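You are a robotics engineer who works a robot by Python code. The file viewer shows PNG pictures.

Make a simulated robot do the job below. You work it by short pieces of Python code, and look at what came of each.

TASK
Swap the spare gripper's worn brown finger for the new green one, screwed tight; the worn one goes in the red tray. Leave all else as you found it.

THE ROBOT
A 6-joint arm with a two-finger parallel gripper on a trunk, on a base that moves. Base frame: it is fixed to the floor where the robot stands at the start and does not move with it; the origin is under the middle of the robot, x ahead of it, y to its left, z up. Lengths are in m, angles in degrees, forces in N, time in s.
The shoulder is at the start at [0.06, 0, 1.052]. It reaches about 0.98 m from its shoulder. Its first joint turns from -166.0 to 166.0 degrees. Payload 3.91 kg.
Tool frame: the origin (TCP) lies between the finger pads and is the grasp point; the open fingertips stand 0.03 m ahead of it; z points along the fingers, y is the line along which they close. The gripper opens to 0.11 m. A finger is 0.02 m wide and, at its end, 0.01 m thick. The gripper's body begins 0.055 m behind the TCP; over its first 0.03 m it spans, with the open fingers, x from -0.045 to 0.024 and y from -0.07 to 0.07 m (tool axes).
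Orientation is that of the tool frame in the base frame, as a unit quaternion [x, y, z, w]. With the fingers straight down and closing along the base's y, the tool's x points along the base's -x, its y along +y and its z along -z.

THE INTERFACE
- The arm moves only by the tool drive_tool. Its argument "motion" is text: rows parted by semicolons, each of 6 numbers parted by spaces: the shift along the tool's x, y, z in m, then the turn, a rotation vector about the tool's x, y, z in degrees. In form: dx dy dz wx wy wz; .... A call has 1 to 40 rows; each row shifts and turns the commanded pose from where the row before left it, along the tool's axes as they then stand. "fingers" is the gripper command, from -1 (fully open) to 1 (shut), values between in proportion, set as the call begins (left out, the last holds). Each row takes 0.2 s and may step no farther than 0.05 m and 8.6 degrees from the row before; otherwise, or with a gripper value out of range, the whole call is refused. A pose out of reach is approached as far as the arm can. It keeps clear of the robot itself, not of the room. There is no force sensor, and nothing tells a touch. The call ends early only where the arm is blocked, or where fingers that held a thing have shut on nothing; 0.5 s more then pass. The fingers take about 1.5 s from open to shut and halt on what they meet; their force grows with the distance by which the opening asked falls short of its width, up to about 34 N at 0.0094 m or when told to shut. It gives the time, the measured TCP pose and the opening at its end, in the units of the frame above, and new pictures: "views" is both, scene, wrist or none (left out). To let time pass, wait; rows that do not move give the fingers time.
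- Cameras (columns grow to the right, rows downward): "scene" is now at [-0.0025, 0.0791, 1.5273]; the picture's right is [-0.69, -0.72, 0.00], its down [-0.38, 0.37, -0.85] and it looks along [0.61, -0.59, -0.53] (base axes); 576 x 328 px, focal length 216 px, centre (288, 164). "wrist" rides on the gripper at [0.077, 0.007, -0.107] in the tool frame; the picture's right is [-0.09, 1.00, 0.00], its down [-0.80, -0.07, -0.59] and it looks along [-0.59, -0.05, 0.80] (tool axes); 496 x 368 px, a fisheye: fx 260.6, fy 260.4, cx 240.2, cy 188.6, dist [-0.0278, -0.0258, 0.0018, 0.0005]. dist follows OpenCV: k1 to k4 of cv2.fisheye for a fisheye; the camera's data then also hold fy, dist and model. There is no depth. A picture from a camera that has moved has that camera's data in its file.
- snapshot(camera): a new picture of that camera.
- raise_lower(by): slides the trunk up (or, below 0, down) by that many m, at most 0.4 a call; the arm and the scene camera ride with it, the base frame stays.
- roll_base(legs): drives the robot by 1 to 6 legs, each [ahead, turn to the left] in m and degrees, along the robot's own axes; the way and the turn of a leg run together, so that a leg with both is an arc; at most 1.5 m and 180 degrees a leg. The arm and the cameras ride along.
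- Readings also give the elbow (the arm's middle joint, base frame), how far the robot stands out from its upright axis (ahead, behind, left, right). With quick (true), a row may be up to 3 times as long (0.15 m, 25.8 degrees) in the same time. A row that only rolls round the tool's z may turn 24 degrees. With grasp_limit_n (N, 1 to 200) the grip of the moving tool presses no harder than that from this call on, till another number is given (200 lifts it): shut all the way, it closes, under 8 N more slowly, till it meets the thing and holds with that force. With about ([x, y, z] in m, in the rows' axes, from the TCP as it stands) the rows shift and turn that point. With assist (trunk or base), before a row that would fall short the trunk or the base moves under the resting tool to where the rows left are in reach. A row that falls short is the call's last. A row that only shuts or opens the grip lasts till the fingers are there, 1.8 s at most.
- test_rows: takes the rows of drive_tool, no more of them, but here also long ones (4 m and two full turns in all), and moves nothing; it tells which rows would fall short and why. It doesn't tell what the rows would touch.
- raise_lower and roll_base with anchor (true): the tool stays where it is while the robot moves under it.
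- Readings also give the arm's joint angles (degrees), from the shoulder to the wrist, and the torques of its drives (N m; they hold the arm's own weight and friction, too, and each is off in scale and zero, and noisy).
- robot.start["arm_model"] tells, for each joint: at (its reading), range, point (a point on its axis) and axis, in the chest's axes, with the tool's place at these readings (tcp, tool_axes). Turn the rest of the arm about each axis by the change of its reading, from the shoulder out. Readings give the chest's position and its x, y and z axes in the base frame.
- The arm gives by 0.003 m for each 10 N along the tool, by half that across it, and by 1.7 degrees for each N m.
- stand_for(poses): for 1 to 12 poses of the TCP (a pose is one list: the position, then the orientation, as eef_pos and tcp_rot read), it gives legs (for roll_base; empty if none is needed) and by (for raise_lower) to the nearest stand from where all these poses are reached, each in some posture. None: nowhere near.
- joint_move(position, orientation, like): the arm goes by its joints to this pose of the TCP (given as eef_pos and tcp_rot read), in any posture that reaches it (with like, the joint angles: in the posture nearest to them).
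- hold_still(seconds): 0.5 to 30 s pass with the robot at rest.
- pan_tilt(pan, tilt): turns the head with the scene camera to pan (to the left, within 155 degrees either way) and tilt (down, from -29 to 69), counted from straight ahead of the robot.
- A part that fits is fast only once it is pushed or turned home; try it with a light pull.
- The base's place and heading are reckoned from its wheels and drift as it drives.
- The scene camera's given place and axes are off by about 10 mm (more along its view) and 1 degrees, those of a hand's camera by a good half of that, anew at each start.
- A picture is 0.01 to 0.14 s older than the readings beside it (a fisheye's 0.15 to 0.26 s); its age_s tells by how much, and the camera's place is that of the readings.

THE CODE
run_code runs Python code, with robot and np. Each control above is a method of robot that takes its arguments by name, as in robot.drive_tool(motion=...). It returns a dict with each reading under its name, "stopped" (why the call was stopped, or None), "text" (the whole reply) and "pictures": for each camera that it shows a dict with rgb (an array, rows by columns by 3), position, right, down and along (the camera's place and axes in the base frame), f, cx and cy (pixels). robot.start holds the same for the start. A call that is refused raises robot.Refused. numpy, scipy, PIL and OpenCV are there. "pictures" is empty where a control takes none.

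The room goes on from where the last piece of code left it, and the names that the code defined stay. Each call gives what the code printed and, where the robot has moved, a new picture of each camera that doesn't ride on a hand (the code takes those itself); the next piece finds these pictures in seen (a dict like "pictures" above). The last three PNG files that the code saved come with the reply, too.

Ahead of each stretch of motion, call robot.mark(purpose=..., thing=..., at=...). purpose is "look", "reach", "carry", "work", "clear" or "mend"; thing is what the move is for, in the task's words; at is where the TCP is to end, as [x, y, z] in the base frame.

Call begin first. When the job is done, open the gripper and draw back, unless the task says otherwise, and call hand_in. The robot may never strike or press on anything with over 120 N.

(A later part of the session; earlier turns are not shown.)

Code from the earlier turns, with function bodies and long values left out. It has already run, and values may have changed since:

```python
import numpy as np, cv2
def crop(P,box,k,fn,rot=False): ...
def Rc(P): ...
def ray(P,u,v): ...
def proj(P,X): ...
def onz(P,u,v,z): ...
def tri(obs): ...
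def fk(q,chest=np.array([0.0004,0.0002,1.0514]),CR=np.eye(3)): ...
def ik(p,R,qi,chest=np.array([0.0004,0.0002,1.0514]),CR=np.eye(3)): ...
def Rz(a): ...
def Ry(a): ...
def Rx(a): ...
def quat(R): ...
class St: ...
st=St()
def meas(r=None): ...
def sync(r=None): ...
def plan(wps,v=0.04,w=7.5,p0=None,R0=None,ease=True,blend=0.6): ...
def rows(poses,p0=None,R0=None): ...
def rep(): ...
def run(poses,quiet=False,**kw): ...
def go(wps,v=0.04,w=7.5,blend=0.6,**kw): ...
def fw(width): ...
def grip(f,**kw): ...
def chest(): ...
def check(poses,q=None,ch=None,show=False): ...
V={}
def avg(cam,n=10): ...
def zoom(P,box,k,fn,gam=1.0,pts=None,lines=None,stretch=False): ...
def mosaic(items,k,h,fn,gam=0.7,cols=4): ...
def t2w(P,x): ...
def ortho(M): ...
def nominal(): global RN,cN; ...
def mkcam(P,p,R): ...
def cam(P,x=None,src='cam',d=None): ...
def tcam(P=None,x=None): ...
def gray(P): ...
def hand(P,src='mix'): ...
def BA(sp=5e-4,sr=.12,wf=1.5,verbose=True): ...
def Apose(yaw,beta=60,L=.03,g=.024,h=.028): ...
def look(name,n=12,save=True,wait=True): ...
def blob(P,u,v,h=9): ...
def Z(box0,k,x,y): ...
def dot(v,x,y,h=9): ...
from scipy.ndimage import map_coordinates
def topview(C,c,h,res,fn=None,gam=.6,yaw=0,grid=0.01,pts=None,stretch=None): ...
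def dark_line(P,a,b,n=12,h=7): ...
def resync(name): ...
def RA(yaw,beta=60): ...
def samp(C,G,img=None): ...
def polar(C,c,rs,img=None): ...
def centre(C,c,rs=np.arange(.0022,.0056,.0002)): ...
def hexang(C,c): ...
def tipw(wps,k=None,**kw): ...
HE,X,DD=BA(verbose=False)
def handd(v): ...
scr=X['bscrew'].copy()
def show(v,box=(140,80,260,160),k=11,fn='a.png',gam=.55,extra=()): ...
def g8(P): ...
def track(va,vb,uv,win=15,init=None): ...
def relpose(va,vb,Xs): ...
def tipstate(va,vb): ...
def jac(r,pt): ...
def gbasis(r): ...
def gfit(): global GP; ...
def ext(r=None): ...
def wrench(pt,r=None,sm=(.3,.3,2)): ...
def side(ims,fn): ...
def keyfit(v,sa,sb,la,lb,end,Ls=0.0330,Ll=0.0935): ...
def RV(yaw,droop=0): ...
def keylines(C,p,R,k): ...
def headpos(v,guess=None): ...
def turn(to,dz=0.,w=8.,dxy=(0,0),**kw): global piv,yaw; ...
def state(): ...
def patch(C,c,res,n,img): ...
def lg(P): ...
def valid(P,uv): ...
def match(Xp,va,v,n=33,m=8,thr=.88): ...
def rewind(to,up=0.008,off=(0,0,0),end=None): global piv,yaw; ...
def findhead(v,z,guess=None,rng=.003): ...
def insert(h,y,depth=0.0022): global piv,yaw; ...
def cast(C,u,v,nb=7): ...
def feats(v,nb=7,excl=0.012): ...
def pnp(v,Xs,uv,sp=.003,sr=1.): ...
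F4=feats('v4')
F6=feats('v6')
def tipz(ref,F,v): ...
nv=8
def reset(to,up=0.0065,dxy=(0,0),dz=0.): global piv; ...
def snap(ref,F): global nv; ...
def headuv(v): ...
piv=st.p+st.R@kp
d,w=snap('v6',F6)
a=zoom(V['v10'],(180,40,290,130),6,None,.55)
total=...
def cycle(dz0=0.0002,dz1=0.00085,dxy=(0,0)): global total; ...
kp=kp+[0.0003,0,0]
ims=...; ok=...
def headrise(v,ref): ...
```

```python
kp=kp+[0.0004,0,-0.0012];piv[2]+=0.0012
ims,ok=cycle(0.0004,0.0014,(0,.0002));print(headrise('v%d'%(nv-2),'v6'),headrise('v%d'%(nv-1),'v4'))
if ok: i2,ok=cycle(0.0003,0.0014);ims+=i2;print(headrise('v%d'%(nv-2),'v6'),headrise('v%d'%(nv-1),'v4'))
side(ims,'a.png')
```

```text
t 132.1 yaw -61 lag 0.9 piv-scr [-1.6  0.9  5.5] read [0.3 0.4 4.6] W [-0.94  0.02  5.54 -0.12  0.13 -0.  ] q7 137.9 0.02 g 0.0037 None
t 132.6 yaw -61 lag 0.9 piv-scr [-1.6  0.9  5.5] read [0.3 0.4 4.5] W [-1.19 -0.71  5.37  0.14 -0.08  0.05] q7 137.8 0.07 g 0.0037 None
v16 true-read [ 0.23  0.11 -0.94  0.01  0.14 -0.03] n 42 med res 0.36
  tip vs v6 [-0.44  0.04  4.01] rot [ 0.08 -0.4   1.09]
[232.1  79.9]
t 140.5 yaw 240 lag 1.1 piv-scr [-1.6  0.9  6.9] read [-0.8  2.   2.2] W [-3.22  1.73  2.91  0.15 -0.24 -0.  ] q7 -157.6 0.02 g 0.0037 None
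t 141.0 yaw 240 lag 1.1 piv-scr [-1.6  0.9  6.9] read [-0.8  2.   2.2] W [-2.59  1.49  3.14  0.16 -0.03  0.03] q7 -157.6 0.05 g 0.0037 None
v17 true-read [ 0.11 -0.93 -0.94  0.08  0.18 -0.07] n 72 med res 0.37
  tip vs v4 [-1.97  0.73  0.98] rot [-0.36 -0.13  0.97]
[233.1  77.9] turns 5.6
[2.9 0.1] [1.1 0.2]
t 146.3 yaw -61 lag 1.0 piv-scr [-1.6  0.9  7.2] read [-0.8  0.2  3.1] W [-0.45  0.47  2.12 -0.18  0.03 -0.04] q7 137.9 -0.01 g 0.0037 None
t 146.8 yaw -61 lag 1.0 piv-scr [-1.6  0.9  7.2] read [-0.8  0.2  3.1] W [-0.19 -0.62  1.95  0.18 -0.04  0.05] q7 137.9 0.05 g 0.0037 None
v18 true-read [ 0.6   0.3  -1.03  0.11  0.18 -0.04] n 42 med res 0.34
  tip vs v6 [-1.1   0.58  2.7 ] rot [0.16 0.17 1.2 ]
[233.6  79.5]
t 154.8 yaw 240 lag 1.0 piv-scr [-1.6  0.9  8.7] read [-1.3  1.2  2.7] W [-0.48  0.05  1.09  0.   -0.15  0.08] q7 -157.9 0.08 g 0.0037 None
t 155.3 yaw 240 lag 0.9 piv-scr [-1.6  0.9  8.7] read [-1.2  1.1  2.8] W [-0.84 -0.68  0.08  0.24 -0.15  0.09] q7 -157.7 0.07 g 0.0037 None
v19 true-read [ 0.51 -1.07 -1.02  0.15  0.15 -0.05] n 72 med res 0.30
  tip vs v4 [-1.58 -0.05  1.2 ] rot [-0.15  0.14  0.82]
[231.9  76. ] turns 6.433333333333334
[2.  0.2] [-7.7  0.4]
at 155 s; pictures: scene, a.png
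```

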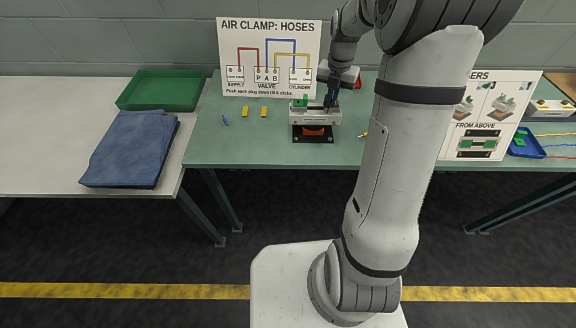

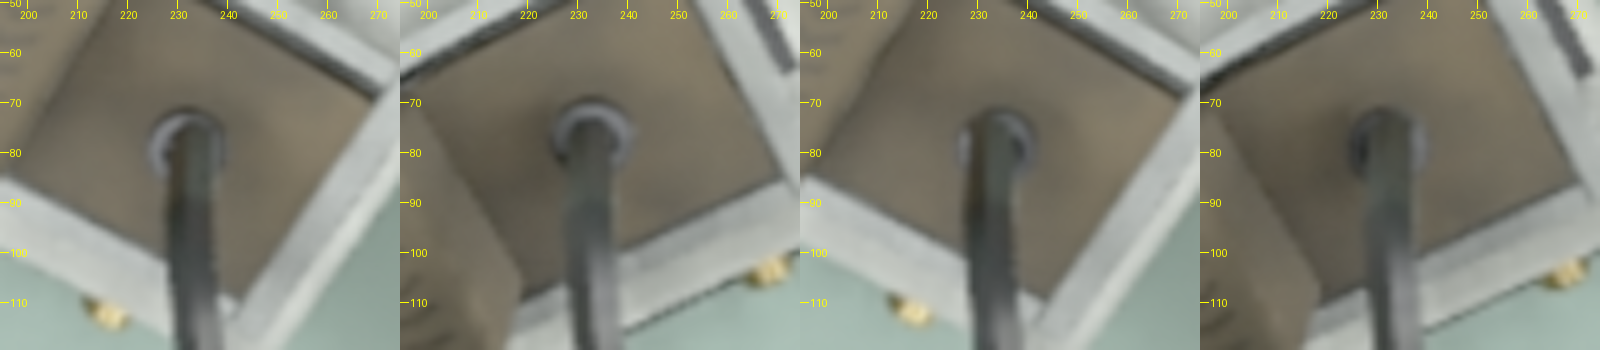

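```python
robot.mark(purpose='mend',thing='hex key, tipped in the grip: measure and reseat',at=list(piv+[0,0,.01]-RV(-61)@kp))
rewind(-61,0.008,0.013*RV(-61)[:,1]+0.012*RV(-61)[:,0]);look('v20',40,False);state();rep()
C=cam('v20');relpose('v6','v20',F6);C=cam('v20',d=DD['v20'])
ax6=onz(cam('v6',d=DD['v6']),*headuv('v6'),scr[2]+.0006);print(ax6)
side([zoom(C,(170,40,270,140),8,None,.55,pts=[proj(C,ax6+[0,0,z-.0006]) for z in(0,.005,.01)]),zoom(V['v20'],(215,60,255,245),5,None,.5),zoom(V['v5'],(215,60,255,245),5,None,.5)],'a.png')
h=findhead('v20',scr[2]+.005);C=cam('v20');print(h,proj(C,h));hexang(C,h);topview(C,h,.006,.00002,'b.png',yaw=0,grid=.005,stretch=99,gam=1.5);
```

```text
t 160.3 yaw -61 lag 1.5 piv-scr [15.2 -4.7 16.7] read [16.8 -3.5  9.7] W [-0.07  0.09  0.43 -0.02 -0.03 -0.01] q7 137.5 0.0 g 0.0037 None
t 160.3 p [ 0.5806 -0.1114  1.0542] err mm [ 2.2  0.1 -6.9] rot [0.   0.   1.49] w 0.0037 stop None
   q [12.1, 22.9, 0.0, 96.1, 0.0, 61.0, 137.5] tq [0.41, -17.41, 0.14, -7.7, 0.08, -0.08, 0.0] chest [0.0006, 0.0002, 1.0514]
v20 true-read [-0.93  0.05 -1.21 -0.2  -0.28 -0.06] n 42 med res 1.23
[ 0.6043 -0.0823  0.9932]
[ 0.6042 -0.082   0.9976] [214.5225  97.9272]
corner dir 20.4 amp mm 0.017 [(1.8, -1, 0.7), (2.1, 0, 1.1), (2.4, 29, 1.3), (2.7, 27, 1.1), (3.0, 24, 0.7), (3.3, 21, 0.7), (3.6, 19, 0.7), (3.9, -17, 0.3)]
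at 160 s; pictures: scene, a.png, b.png
```

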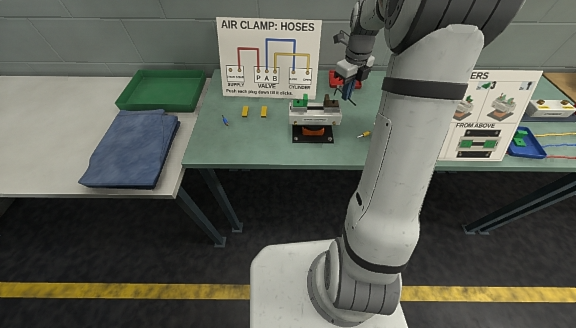

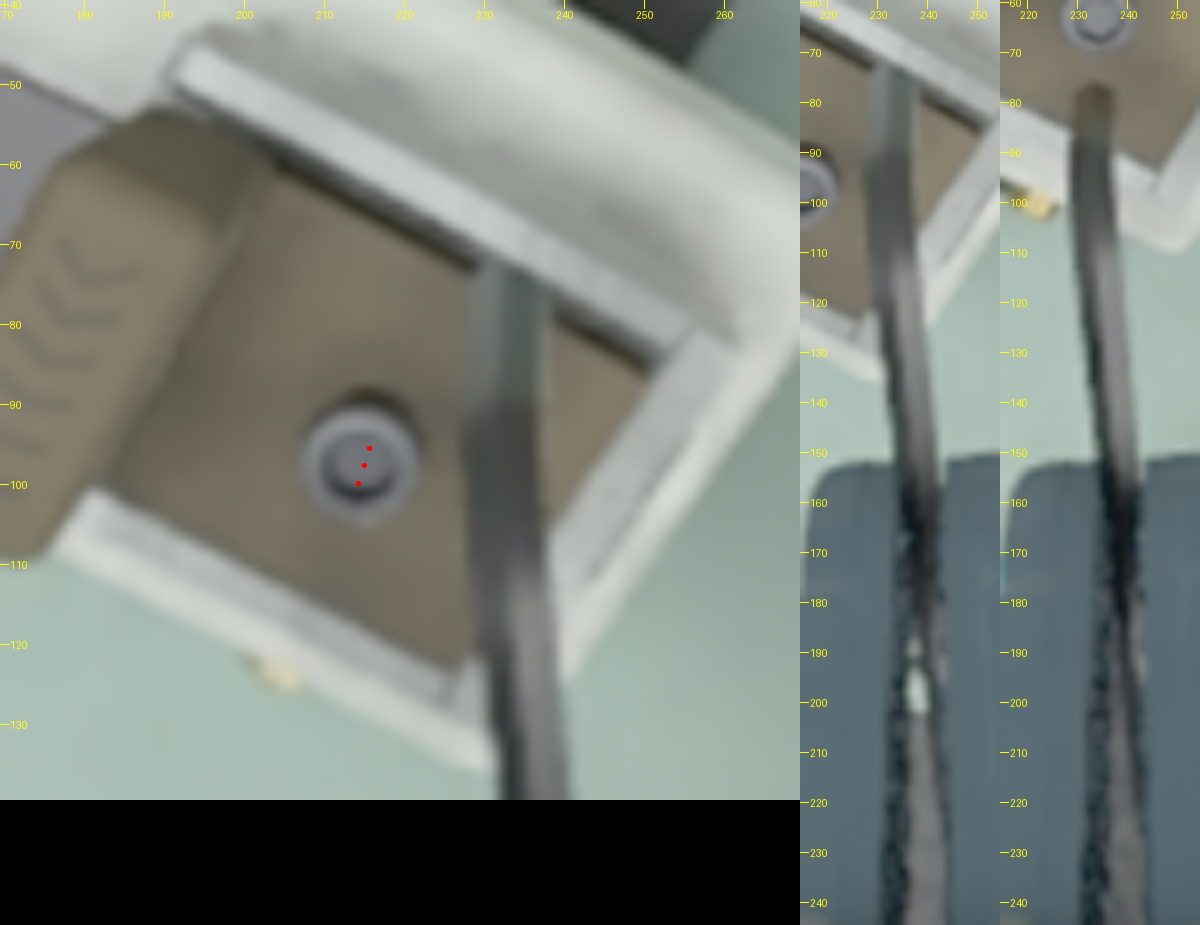

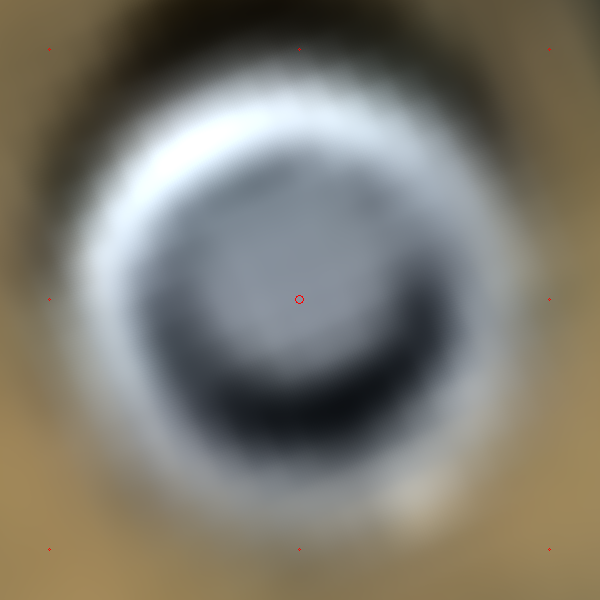

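```python
def hexang(C,c):
    I,th=polar(C,c,np.arange(.0021,.0031,.0001));z=(I*np.exp(6j*th)).mean()*2;a=np.degrees(np.angle(z))/6;print('hex corner %.1f amp %.2f'%(a,abs(z)));return a
gl=np.array([0,0,0.0227]);k0=np.array([0.0466,-0.0006,0.0557])
for th in(0,4,6,8): print(th,proj(tcam(),gl+Ry(th)@(k0+[.0028,0,0]-gl)),gl+Ry(th)@(k0-gl))
th=6.2;kp=gl+Ry(th)@(k0-[0,0,.0015]-gl)
DD.pop('v20');resync('v20');h=findhead('v20',scr[2]+.0052);hexang(cam('v20'),h)
Rl=RV(-32,-th)
robot.mark(purpose='mend',thing='hex key, tipped in the grip: reseat it',at=list(h-Rl@kp))
run(tipw([(h+[0,0,.006],RV(-40,-th)),(h+[0,0,.0045],Rl)],k=kp,v=.006,blend=.3));look('v21',16,False);rep()
C=cam('v21');p,R=hand(V['v21']);print((p+R@kp-h)*1e3)
zoom(C,(205,50,265,110),14,'a.png',.55,pts=[proj(C,h),proj(C,p+R@kp-[0,0,.0015])]);
```

```text
0 [232.7693  75.5365] [ 0.0466 -0.0006  0.0557]
4 [232.2677  73.2347] [ 0.0488 -0.0006  0.0524]
6 [232.0186  72.2078] [ 0.0498 -0.0006  0.0506]
8 [231.771   71.2687] [ 0.0507 -0.0006  0.0489]
hex corner -1.8 amp 1.16
t 161.8 p [ 0.5808 -0.1207  1.0578] err mm [-0.5 -1.   1.5] rot [ 0.07  0.12 -0.41] w 0.0037 stop None
   q [10.9, 24.1, 0.0, 93.9, -6.4, 64.4, 114.4] tq [0.48, -18.38, 0.54, -7.65, -0.05, -0.18, 0.1] chest [0.0005, 0.0002, 1.0514]
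t 162.3 p [ 0.5807 -0.1207  1.0578] err mm [-0.6 -1.   1.5] rot [ 0.07  0.11 -0.57] w 0.0037 stop None
   q [10.9, 24.1, 0.0, 94.0, -6.4, 64.4, 114.5] tq [0.36, -17.93, 0.52, -7.84, -0.03, 0.01, 0.1] chest [0.0006, 0.0002, 1.0513]
[-0.1961 -1.2199  5.3043]
at 162 s; pictures: scene, a.png
```

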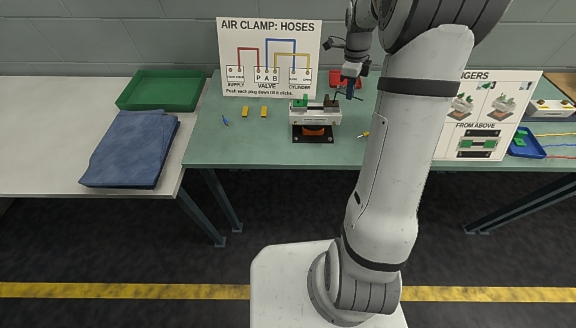

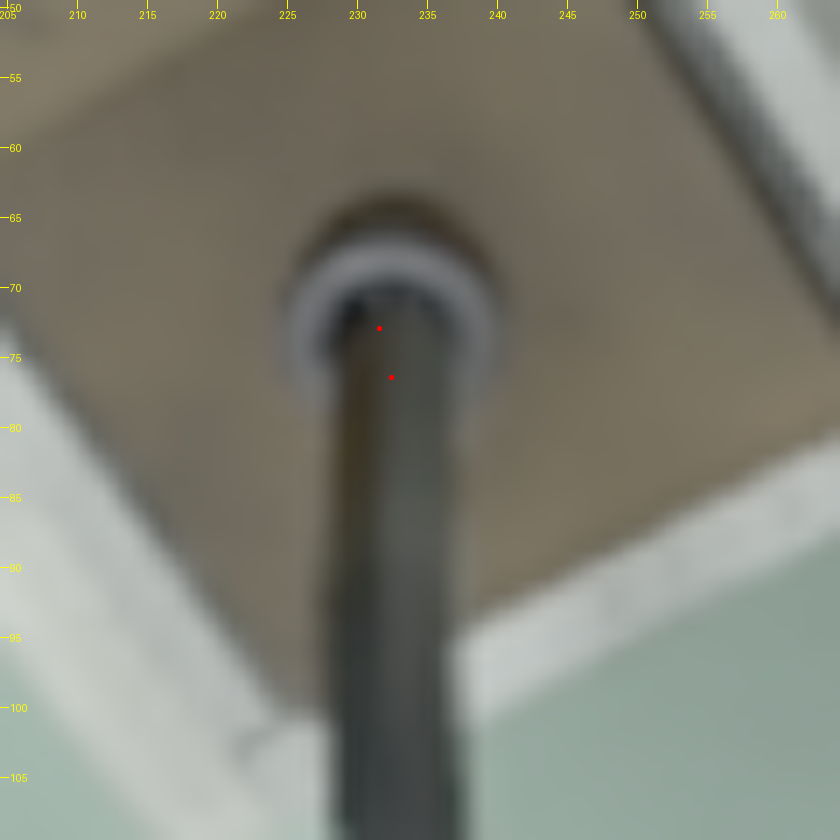

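```python
def rel(d,n=1,R=None,**kw):
    p0=st.p.copy();return run([(p0+np.array(d)*(i+1)/n,st.R) for i in range(n)],quiet=True,**kw)
def feel(k=None):
    p,R=meas();t=p+R@(kp if k is None else k);w=wrench(t);print('t',st.r['clock'],'read',np.round((t-scr)*1e3,1),'W',w,'g',st.r['gripper_width'],st.r['stopped']);return w
resync('v21')
d=0.0004*RV(-32)[:,0]-0.0003*RV(-32)[:,1]
run([(st.p+d+[0,0,-z],st.R) for z in(.002,.004,.006,.0073)],quiet=True);w=feel()
if w[2]<1.8: rel([0,0,-.0015]);w=feel()
look('v22',16,False);feel();zoom(V['v22'],(205,50,265,110),14,'a.png',.55);
```

```text
t 163.3 read [-0.6 -0.3  4.3] W [-0.75 -0.41  4.43 -0.1   0.07  0.01] g 0.0037 None
t 163.8 read [-0.6 -0.3  4.3] W [-1.05 -0.33  4.97  0.06 -0.08  0.04] g 0.0037 None
at 164 s; pictures: scene, a.png
```

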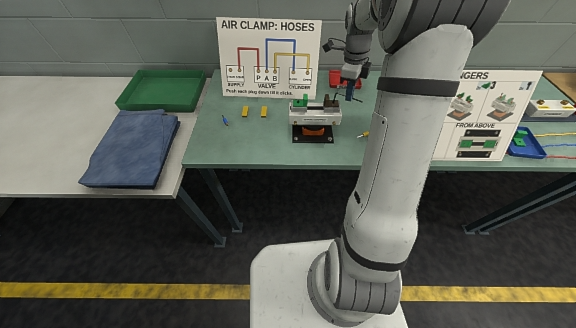

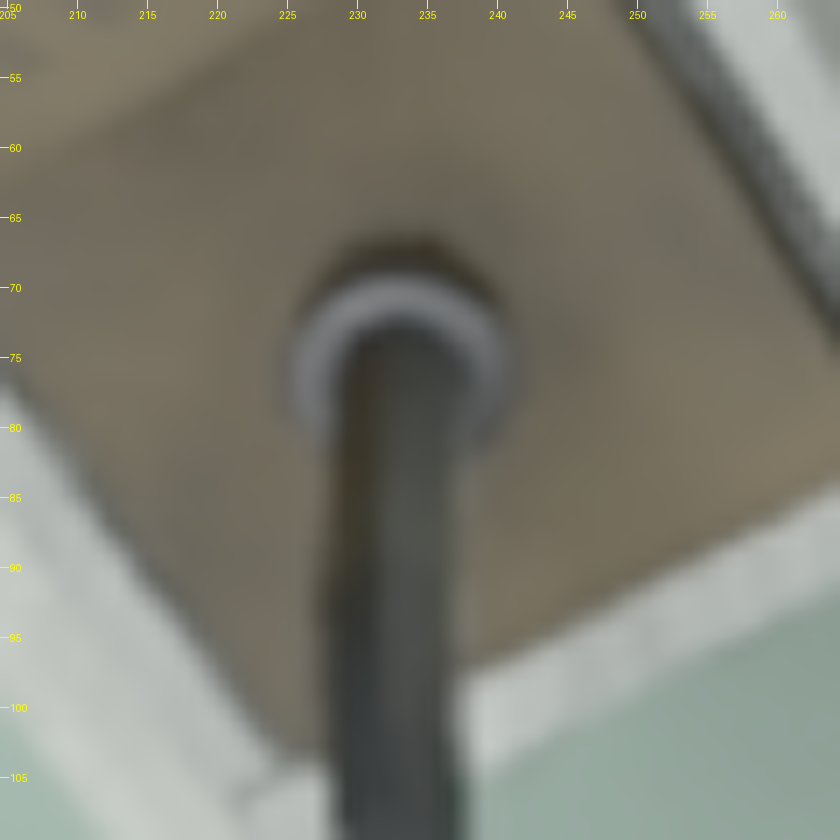

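```python
TILT=-th
def RV(yaw,droop=None): return RA(yaw,0)@Ry(TILT if droop is None else droop)
piv=st.p+st.R@kp;yaw=-32
robot.mark(purpose='work',thing='unscrew the screw with the hex key',at=list(piv-RV(10)@kp))
for y in(-17,-2,13,28):
    w=turn(y,w=5)
    if w[2]<2: break
look('v23',12,False);feel();zoom(V['v23'],(205,50,265,110),14,'a.png',.55);
```

```text
t 164.9 yaw -17 lag 0.1 piv-scr [-0.9  0.1  3.2] read [-1.7  0.7  4.4] W [ 0.45 -1.43  5.71  0.14  0.07 -0.01] q7 98.9 -0.02 g 0.0037 None
t 165.9 yaw -2 lag 0.4 piv-scr [-0.9  0.1  3.2] read [-1.6 -0.3  3.2] W [ 0.14 -0.83  5.6   0.12 -0.02 -0.02] q7 83.9 -0.01 g 0.0037 None
t 166.9 yaw 13 lag 0.1 piv-scr [-0.9  0.1  3.2] read [-0.4 -0.7  3.9] W [ 0.39 -2.19  4.7  -0.04 -0.1   0.04] q7 68.9 0.04 g 0.0037 None
t 167.9 yaw 28 lag 0.5 piv-scr [-0.9  0.1  3.2] read [-0.6 -0.3  3.3] W [ 0.82 -3.07  4.24  0.12 -0.1   0.1 ] q7 53.7 0.14 g 0.0037 None
t 168.4 read [-0.6 -0.4  3.3] W [ 0.66 -2.87  5.    0.2  -0.   -0.01] g 0.0037 None
at 168 s; pictures: scene, a.png
```

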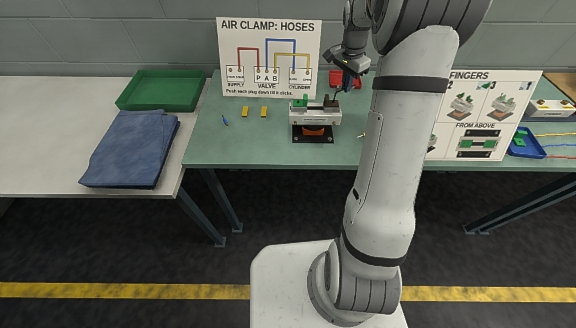

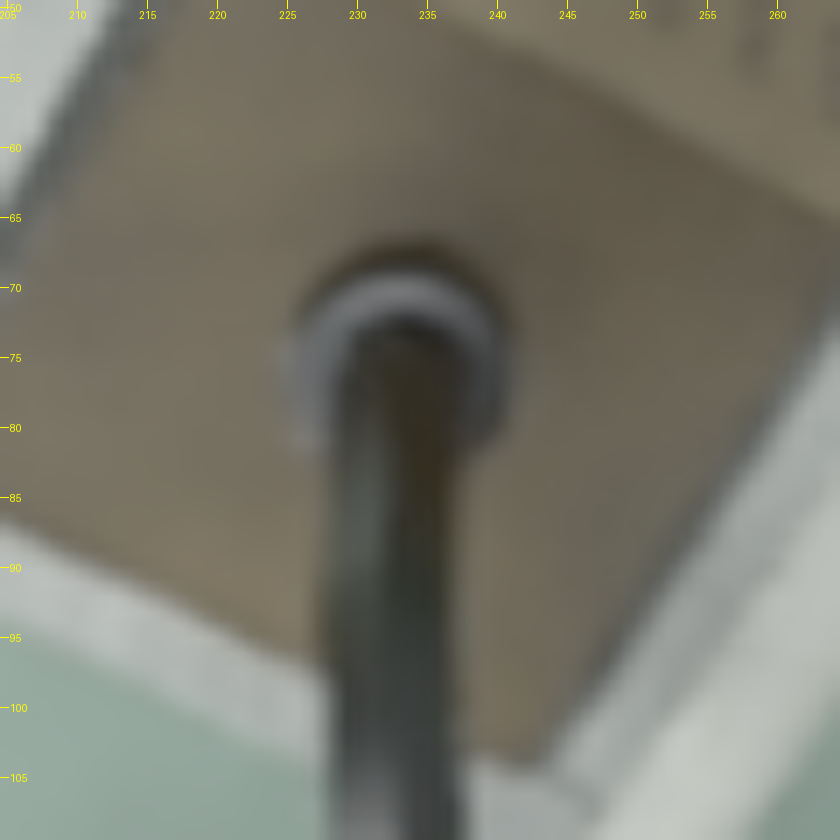

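```python
def hop(dy,up=0.0035,dxy=(0,0),dz=0):
    global yaw,piv
    d=np.r_[dxy,0];n=max(1,int(np.ceil(abs(dy)/8)))
    ps=[(piv+[0,0,up*f]-RV(yaw)@kp,RV(yaw)) for f in(.6,1)]+[(piv+[0,0,up]+d*(i+1)/n-RV(yaw+dy*(i+1)/n)@kp,RV(yaw+dy*(i+1)/n)) for i in range(n)]
    yaw+=dy;piv=piv+d+[0,0,dz];ps+=[(piv+[0,0,(up-dz)*f]-RV(yaw)@kp,RV(yaw)) for f in(.7,.35,0)];run(ps,quiet=True);return state()
w=hop(30,dxy=(0.0001,-.0004));look('v24',12,False);feel();zoom(V['v24'],(205,50,265,110),14,'a.png',.55);
```

```text
t 170.3 yaw 58 lag 0.1 piv-scr [-0.8 -0.3  3.2] read [-1.9  0.8  4.7] W [ 0.94 -0.96  6.91 -0.06 -0.13 -0.  ] q7 23.5 0.02 g 0.0037 None
t 170.8 read [-1.7  0.6  4.3] W [ 1.23 -1.57  6.42  0.21 -0.05  0.  ] g 0.0037 None
at 171 s; pictures: scene, a.png
```

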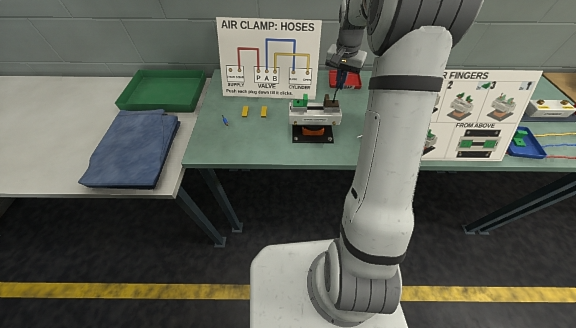

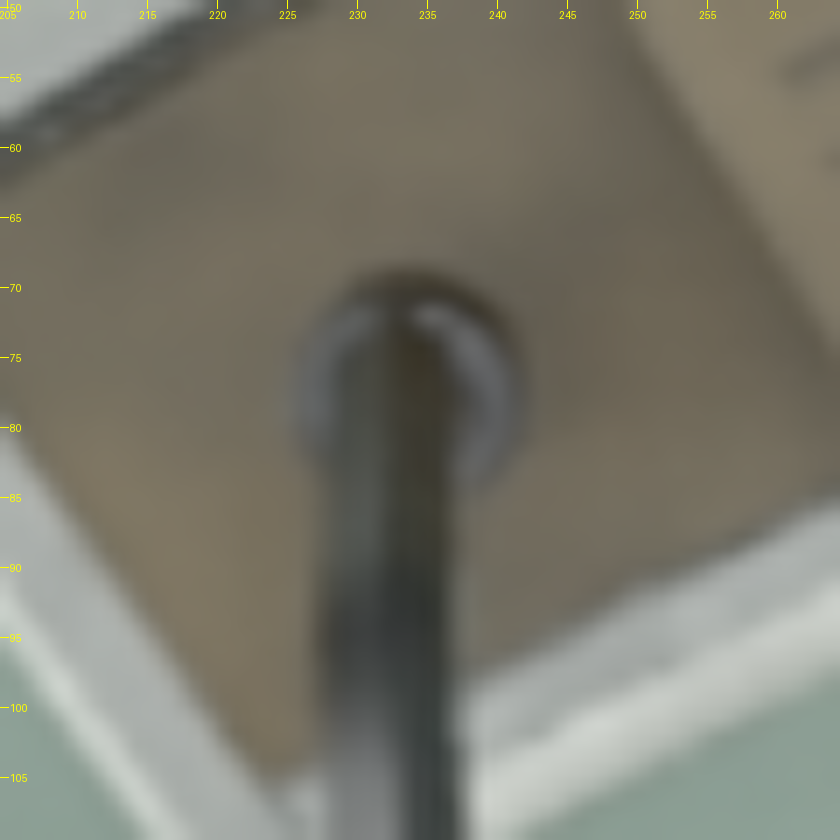

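```python
th=10.;TILT=-th;Rn=RV(-5)
kp_new=gl+Ry(th)@(k0-[0,0,.0015]-gl);t0=st.p+st.R@kp_new;kp=kp_new
tgt=t0+[0,0,.006]-0.03*RV(-5,0)[:,0]
robot.mark(purpose='mend',thing='hex key, tipped in the grip: measure and reseat',at=list(tgt-Rn@kp))
run(tipw([(t0+[0,0,.007],st.R),(tgt,Rn)],k=kp,v=.005,w=8,blend=.3));look('v25',40,False);rep()
S5=avg('scene',4)
h=findhead('v25',scr[2]+.0055);C=cam('v25');print(h,proj(C,h));hexang(C,h)
side([topview(C,h,.006,.00002,None,yaw=0,grid=.005,stretch=99,gam=1.5),zoom(V['v25'],(205,5,265,245),5,None,.5)],'a.png')
p,R=hand(V['v25'])
def keypts(th): return np.array([gl+Ry(th)@(np.array(a)-gl) for a in([.0466,0,.0557],[.0466,0,.0227],[-.0469,0,.0227])])
zoom(S5,(315,70,375,115),24,'b.png',.7,lines=[proj(S5,keypts(10)@R.T+p)]);
```

```text
t 173.5 p [ 0.596  -0.1538  1.0574] err mm [-0.7  0.7 -1.4] rot [-0.06  0.11  0.6 ] w 0.0037 stop None
   q [12.4, 25.5, 0.0, 91.9, -11.3, 61.8, 87.5] tq [0.55, -18.36, 0.34, -8.15, -0.04, -0.06, 0.0] chest [0.0005, 0.0002, 1.0513]
t 174.0 p [ 0.5962 -0.1539  1.0573] err mm [-0.5  0.6 -1.5] rot [0.02 0.18 0.59] w 0.0037 stop None
   q [12.4, 25.5, 0.0, 91.9, -11.3, 61.8, 87.4] tq [0.48, -18.29, 0.48, -7.66, -0.13, -0.08, -0.02] chest [0.0006, 0.0002, 1.0513]
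[ 0.6041 -0.0826  0.9981] [233.0471  26.2493]
hex corner -0.6 amp 1.74
at 174 s; pictures: scene, a.png, b.png
```

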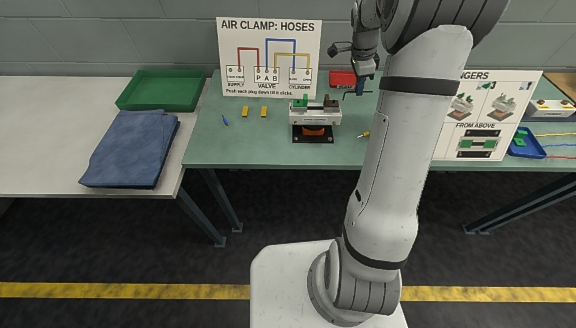

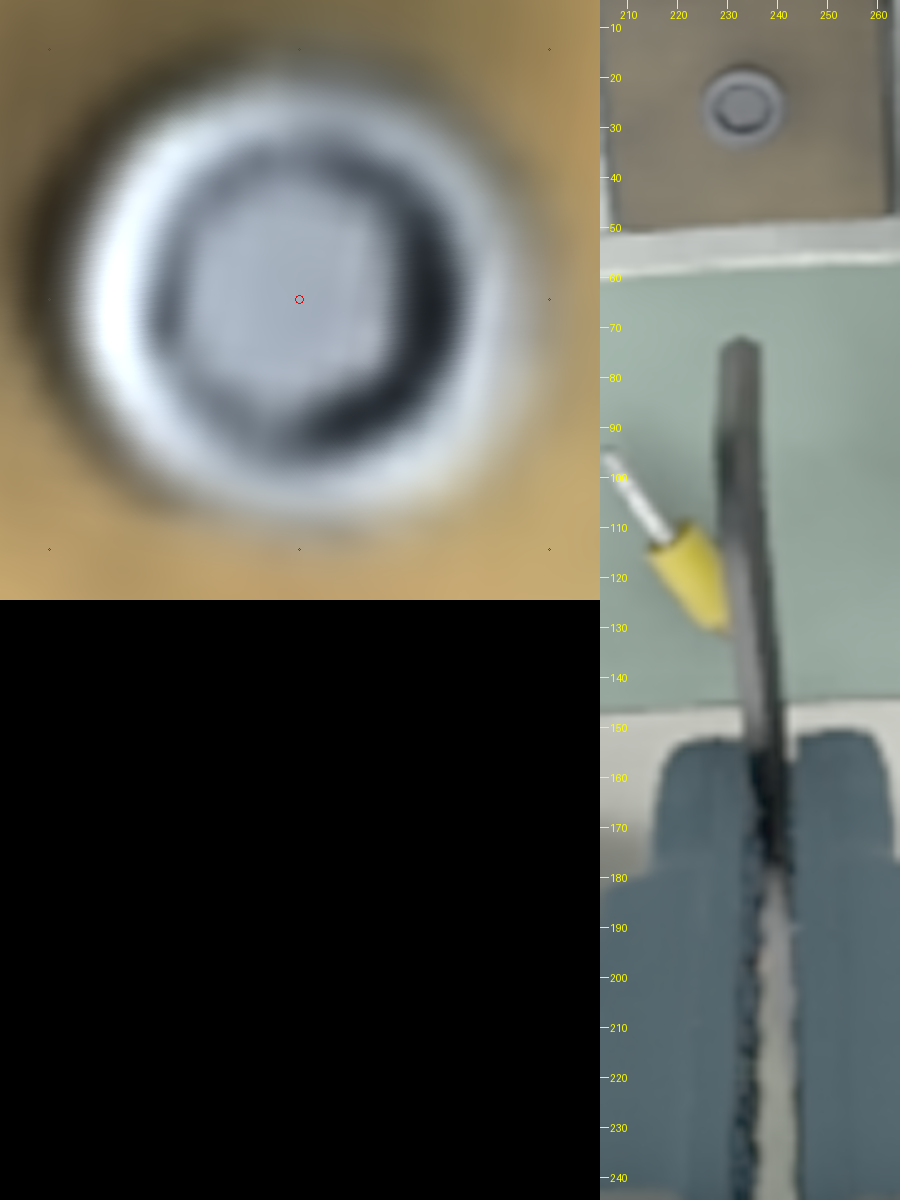

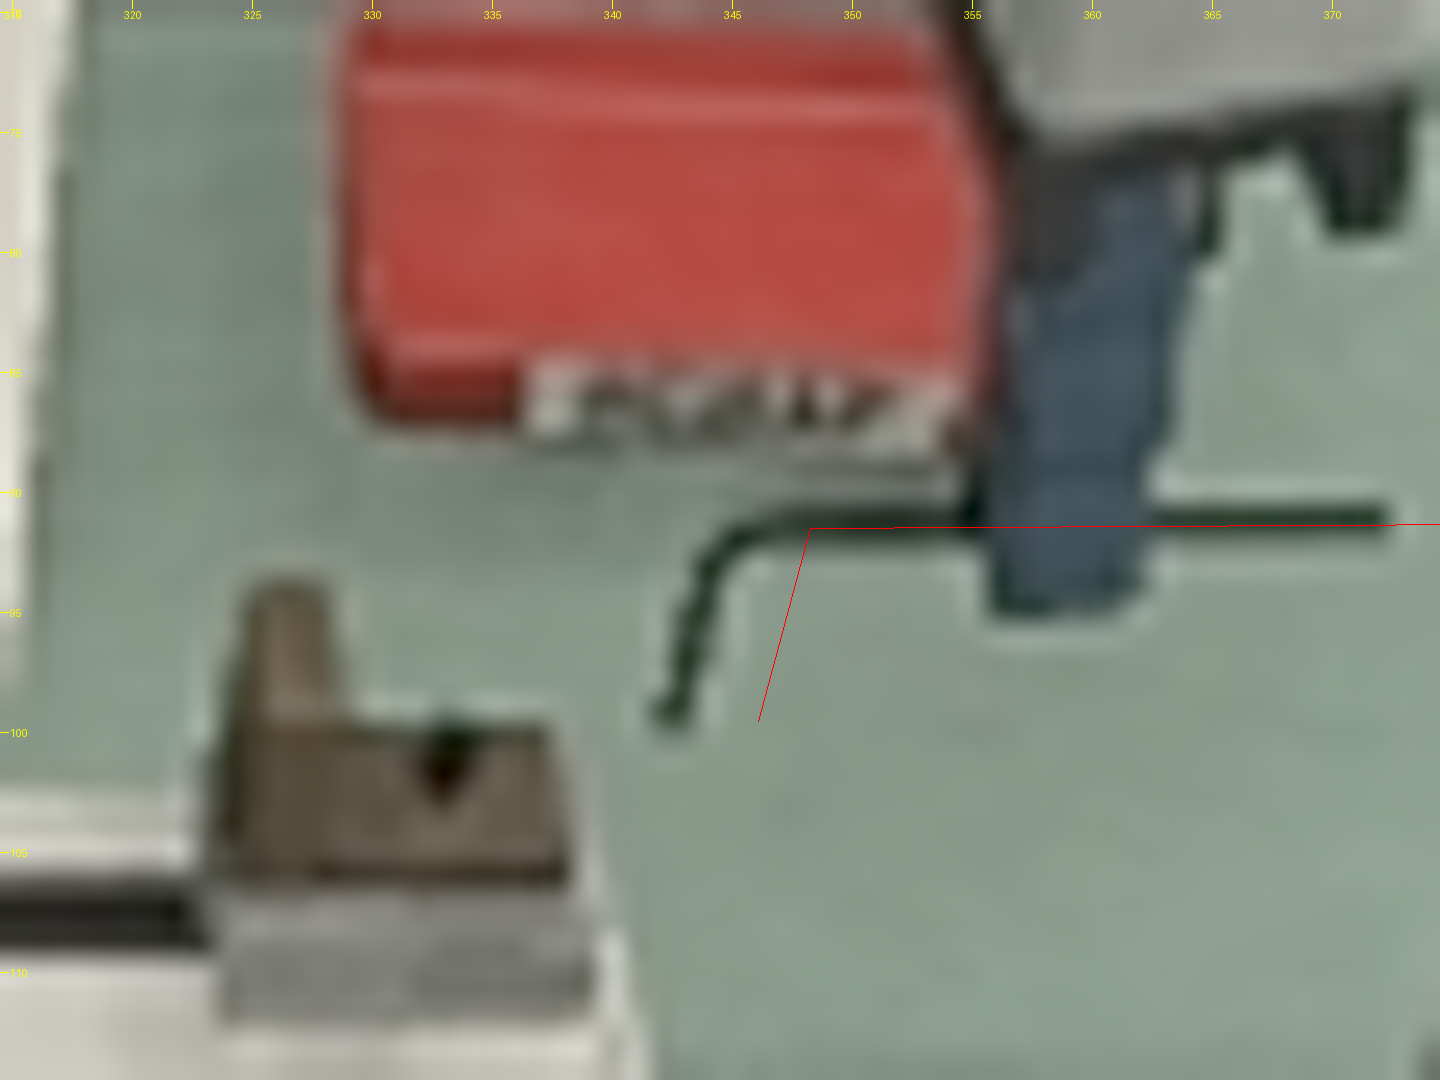

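```python
def tray(u,v,z):
    o,d=ray(tcam(),u,v);return o+d*(z-o[2])/d[2]
TILT=-9.5;ktip=tray(232.6,76.0,0.0497);kp=ktip-0.0015*Ry(9.5)[:,2];print(ktip)
resync('v25');h=findhead('v25',scr[2]+.0058);Rl=RV(-30.6)
run(tipw([(h+[0,0,.006],Rl),(h+[0,0,.004],Rl)],k=kp,v=.008,blend=.2));look('v26',16,False);rep()
def headuv(v,c=(233,77),rg=(4,6)):
    g=V[v]['f32'][...,2];th=np.radians(np.r_[np.arange(-130,-34,5),np.arange(35,131,5)]);best=None
    for u in np.arange(c[0]-rg[0],c[0]+rg[0],.15):
        for w_ in np.arange(c[1]-rg[1],c[1]+rg[1],.15):
            I=[map_coordinates(g,[w_-r*.96*np.cos(th),u+r*np.sin(th)],order=1) for r in(4.6,6.3,8.2)];s=(2*I[1]-I[0]-I[2]).mean()
            if best is None or s>best[0]: best=(s,u,w_)
    return np.round(best[1:],2)
def offset(v,uv,z):
    C=cam(v);p,R=hand(V[v]);hh=onz(C,*uv,z);t=p+R@ktip;print('head',uv,'head-tip mm',np.round((hh-t)*1e3,2));return hh-t
uv=headuv('v26');off=offset('v26',uv,h[2]);zoom(V['v26'],(205,50,265,110),14,'a.png',.55,pts=[uv]);
```

```text
[ 0.0503 -0.0004  0.0497]
t 175.4 p [ 0.5841 -0.1197  1.058 ] err mm [ 0.7 -1.3 -0.2] rot [-0.01 -0.   -0.19] w 0.0037 stop None
   q [9.4, 25.0, 0.0, 92.6, -9.7, 66.1, 115.7] tq [0.08, -19.03, 0.07, -8.06, -0.02, -0.1, 0.03] chest [0.0008, 0.0003, 1.0513]
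t 175.9 p [ 0.5838 -0.1199  1.0585] err mm [ 0.4 -1.5  0.3] rot [-0.05 -0.15 -0.08] w 0.0037 stop None
   q [9.4, 25.0, 0.0, 92.6, -9.7, 66.1, 115.5] tq [-0.18, -18.53, 0.46, -8.03, -0.1, -0.06, -0.03] chest [0.0005, 0.0002, 1.0514]
head [231.1   75.65] head-tip mm [-1.26 -0.16 -2.89]
at 176 s; pictures: scene, a.png
```

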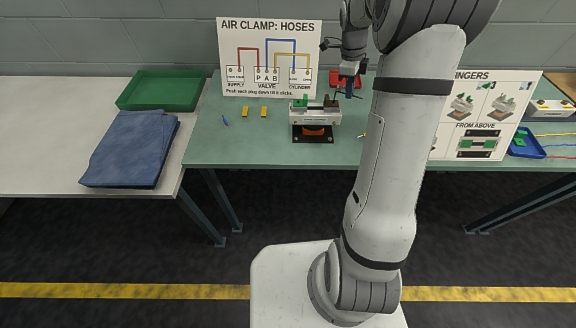

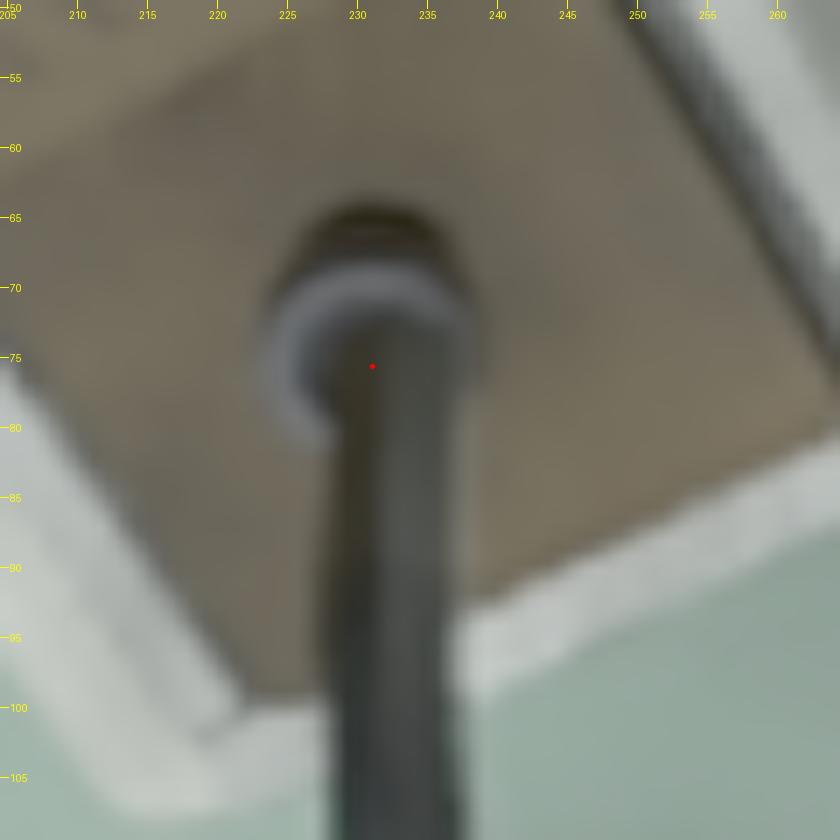

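```python
resync('v26');DD['v26']=np.zeros(6);F26=feats('v26')
d=np.array([-0.0012,0.0001,0])
run([(st.p+d+[0,0,-z],st.R) for z in(.0005,.002,.0035,.0045)],quiet=True);w=feel(ktip)
for i in range(3):
    if w[2]>2.2: break
    rel([0,0,-.0011]);w=feel(ktip)
look('v27',12,False);feel(ktip);tipz('v26',F26,'v27');uv=headuv('v27');print(uv);zoom(V['v27'],(205,50,265,110),14,'a.png',.55,pts=[uv]);
```

```text
t 177.1 read [-2.3 -0.1  4. ] W [-0.49 -0.15 -0.82  0.07 -0.05 -0.01] g 0.0037 None
t 177.5 read [-2.1 -0.   4. ] W [-0.83 -0.3   0.22  0.23 -0.1   0.05] g 0.0037 None
t 178.1 read [-0.9 -0.6  0.8] W [ 0.56  0.67  0.14 -0.03  0.06  0.02] g 0.0037 None
t 178.5 read [-0.7 -0.6  0.3] W [-0.53 -0.33  2.92 -0.02 -0.01  0.08] g 0.0037 None
t 179.0 read [-1.6 -0.2  1.1] W [ 0.   -0.72  2.62  0.24  0.05  0.07] g 0.0037 None
v27 true-read [-0.7  -1.64  0.12 -0.08 -0.07 -0.06] n 24 med res 0.23
  tip vs v26 [-2.11 -0.44 -7.65] rot [ 0.1  -0.13 -0.05]
[232.75  77.15]
at 179 s; pictures: scene, a.png
```

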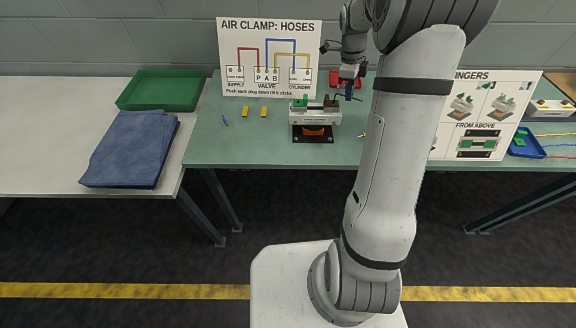

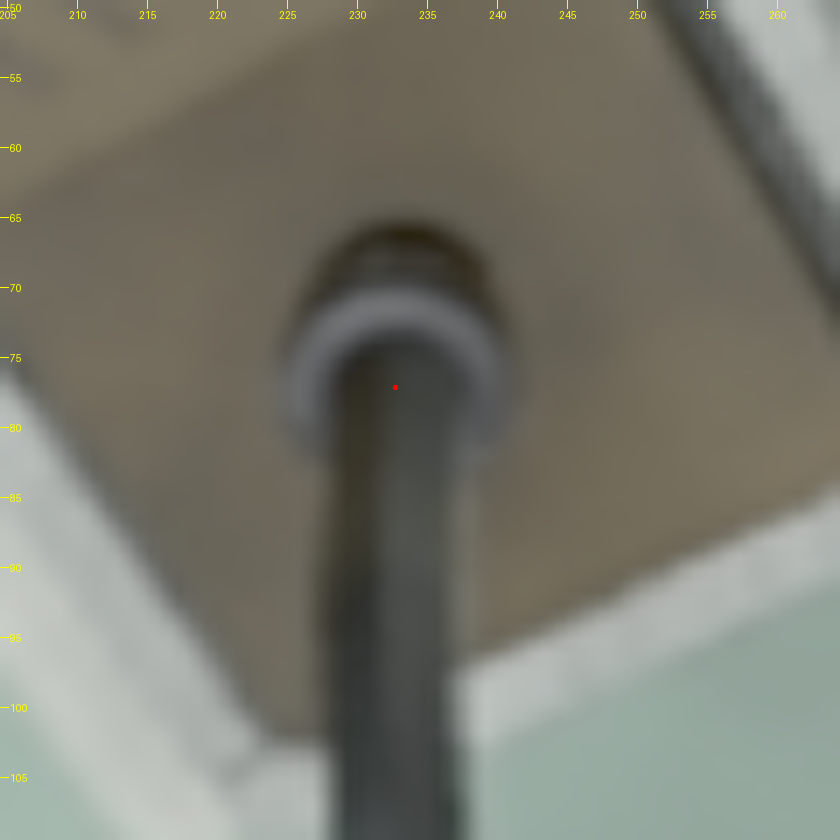

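```python
resync('v27');tipW=st.p+st.R@ktip+[0,0,.0006];print((tipW-scr)*1e3)
kv=np.array([0.014,0,0.0225+0.033]);Rg=RV(-30.6,7.5)
robot.mark(purpose='reach',thing='hex key, near its bend',at=list(tipW-Rg@kv))
grip(fw(0.018),quiet=True)
go([(tipW-Rg@kv,Rg)],v=.012,w=6);look('v28',12,False);rep()
S6=avg('scene',4);p,R=hand(V['v28'])
def kpts(k,th=0): return np.array([k+Ry(th)@np.array(a) for a in([0,0,0],[0,0,-.033],[-.0935,0,-.033])])
zoom(S6,(315,75,375,120),24,'b.png',.7,lines=[proj(S6,kpts(kv)@R.T+p)+[-3.6,0]])
C=cam('v28');zoom(C,(180,80,300,255),6,'a.png',.55,pts=[proj(C,tipW+[0,0,.0035])],lines=keylines(C,p,R,kv));
```

```text
[-2.1673 -1.6137  1.6437]
t 181.0 p [ 0.5918 -0.0999  1.0466] err mm [-0.2  2.7 -0.8] rot [0.07 0.01 0.05] w 0.0177 stop None
   q [13.5, 23.6, 0.0, 96.4, 8.5, 58.0, 102.8] tq [0.71, -18.45, 0.56, -7.61, 0.21, -0.21, -0.03] chest [0.0006, 0.0002, 1.0513]
t 181.5 p [ 0.5918 -0.1001  1.0469] err mm [-0.2  2.5 -0.5] rot [0.07 0.01 0.05] w 0.0177 stop None
   q [13.5, 23.6, 0.0, 96.4, 8.5, 58.0, 102.8] tq [-0.02, -17.37, 0.06, -8.53, 0.14, -0.14, 0.07] chest [0.0006, 0.0002, 1.0514]
at 182 s; pictures: scene, b.png, a.png
```

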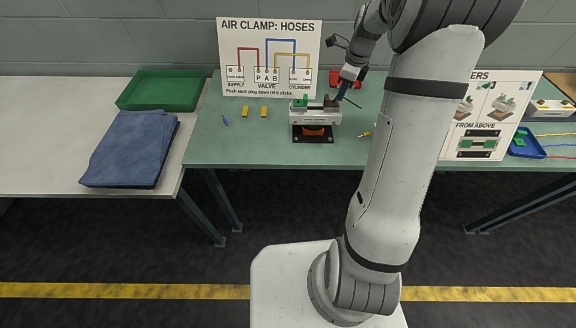

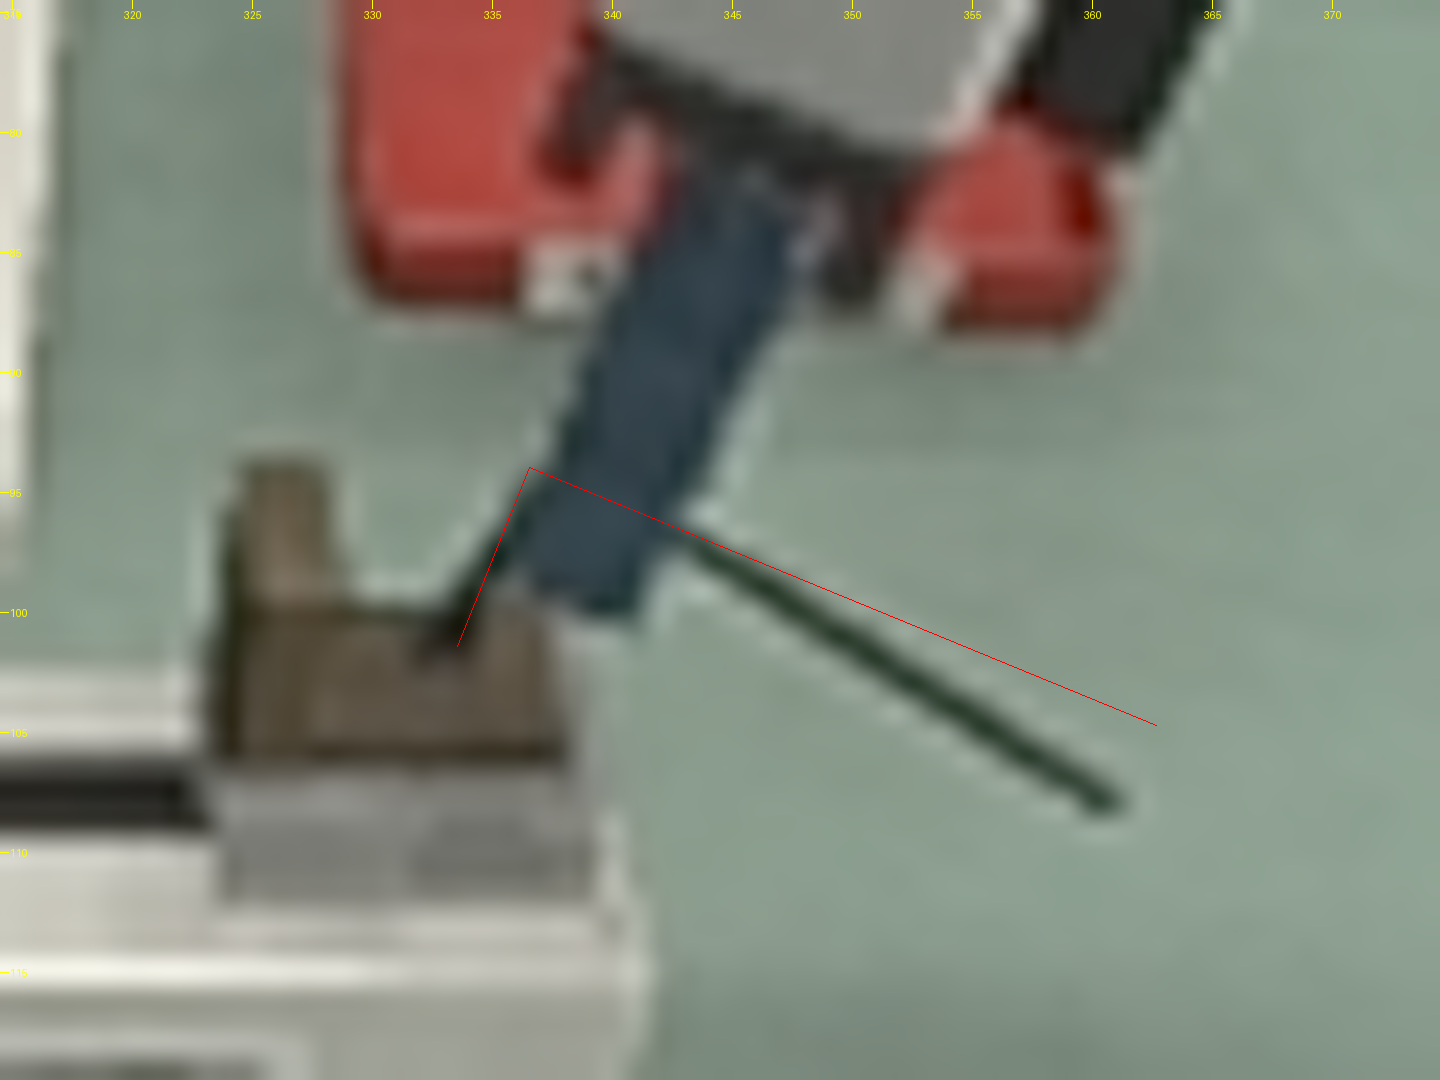

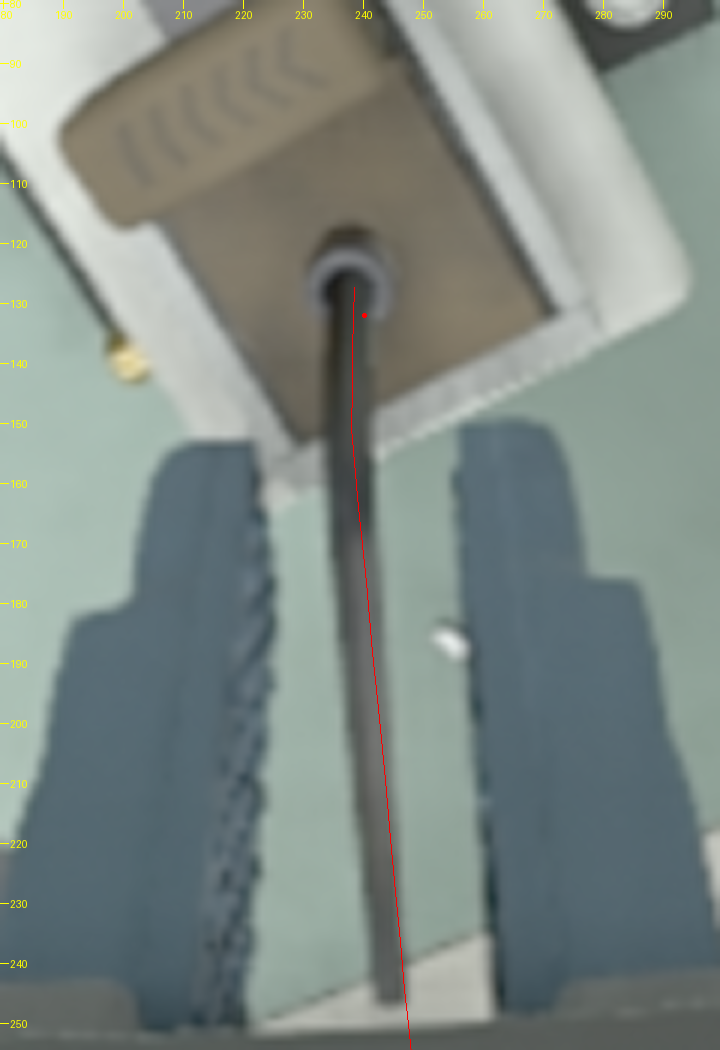

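```python
grip(1);look('v29',12,False);feel(kv)
S7=avg('scene',4);p,R=hand(V['v29'])
zoom(S7,(315,75,375,120),24,'b.png',.7,lines=[proj(S7,kpts(kv,t)@R.T+p)+[-3.6,0] for t in(0,8,16)])
C=cam('v29');zoom(C,(180,80,300,255),6,'a.png',.55,pts=[proj(C,np.r_[ax6[:2],scr[2]+.0055])]);
```

```text
t 182.3 p [ 0.594 -0.102  1.047] err mm [ 2.   0.6 -0.4] rot [0.07 0.01 0.05] w 0.0042 stop None
   q [13.5, 23.6, 0.0, 96.3, 8.4, 58.1, 102.8] tq [0.16, -17.86, 0.26, -7.69, 0.15, -0.17, 0.01] chest [0.0006, 0.0002, 1.0514]
t 182.8 read [-0.3 -1.   1.3] W [-0.3  -0.13  0.13 -0.03 -0.07 -0.07] g 0.0043 None
at 183 s; pictures: scene, b.png, a.png
```

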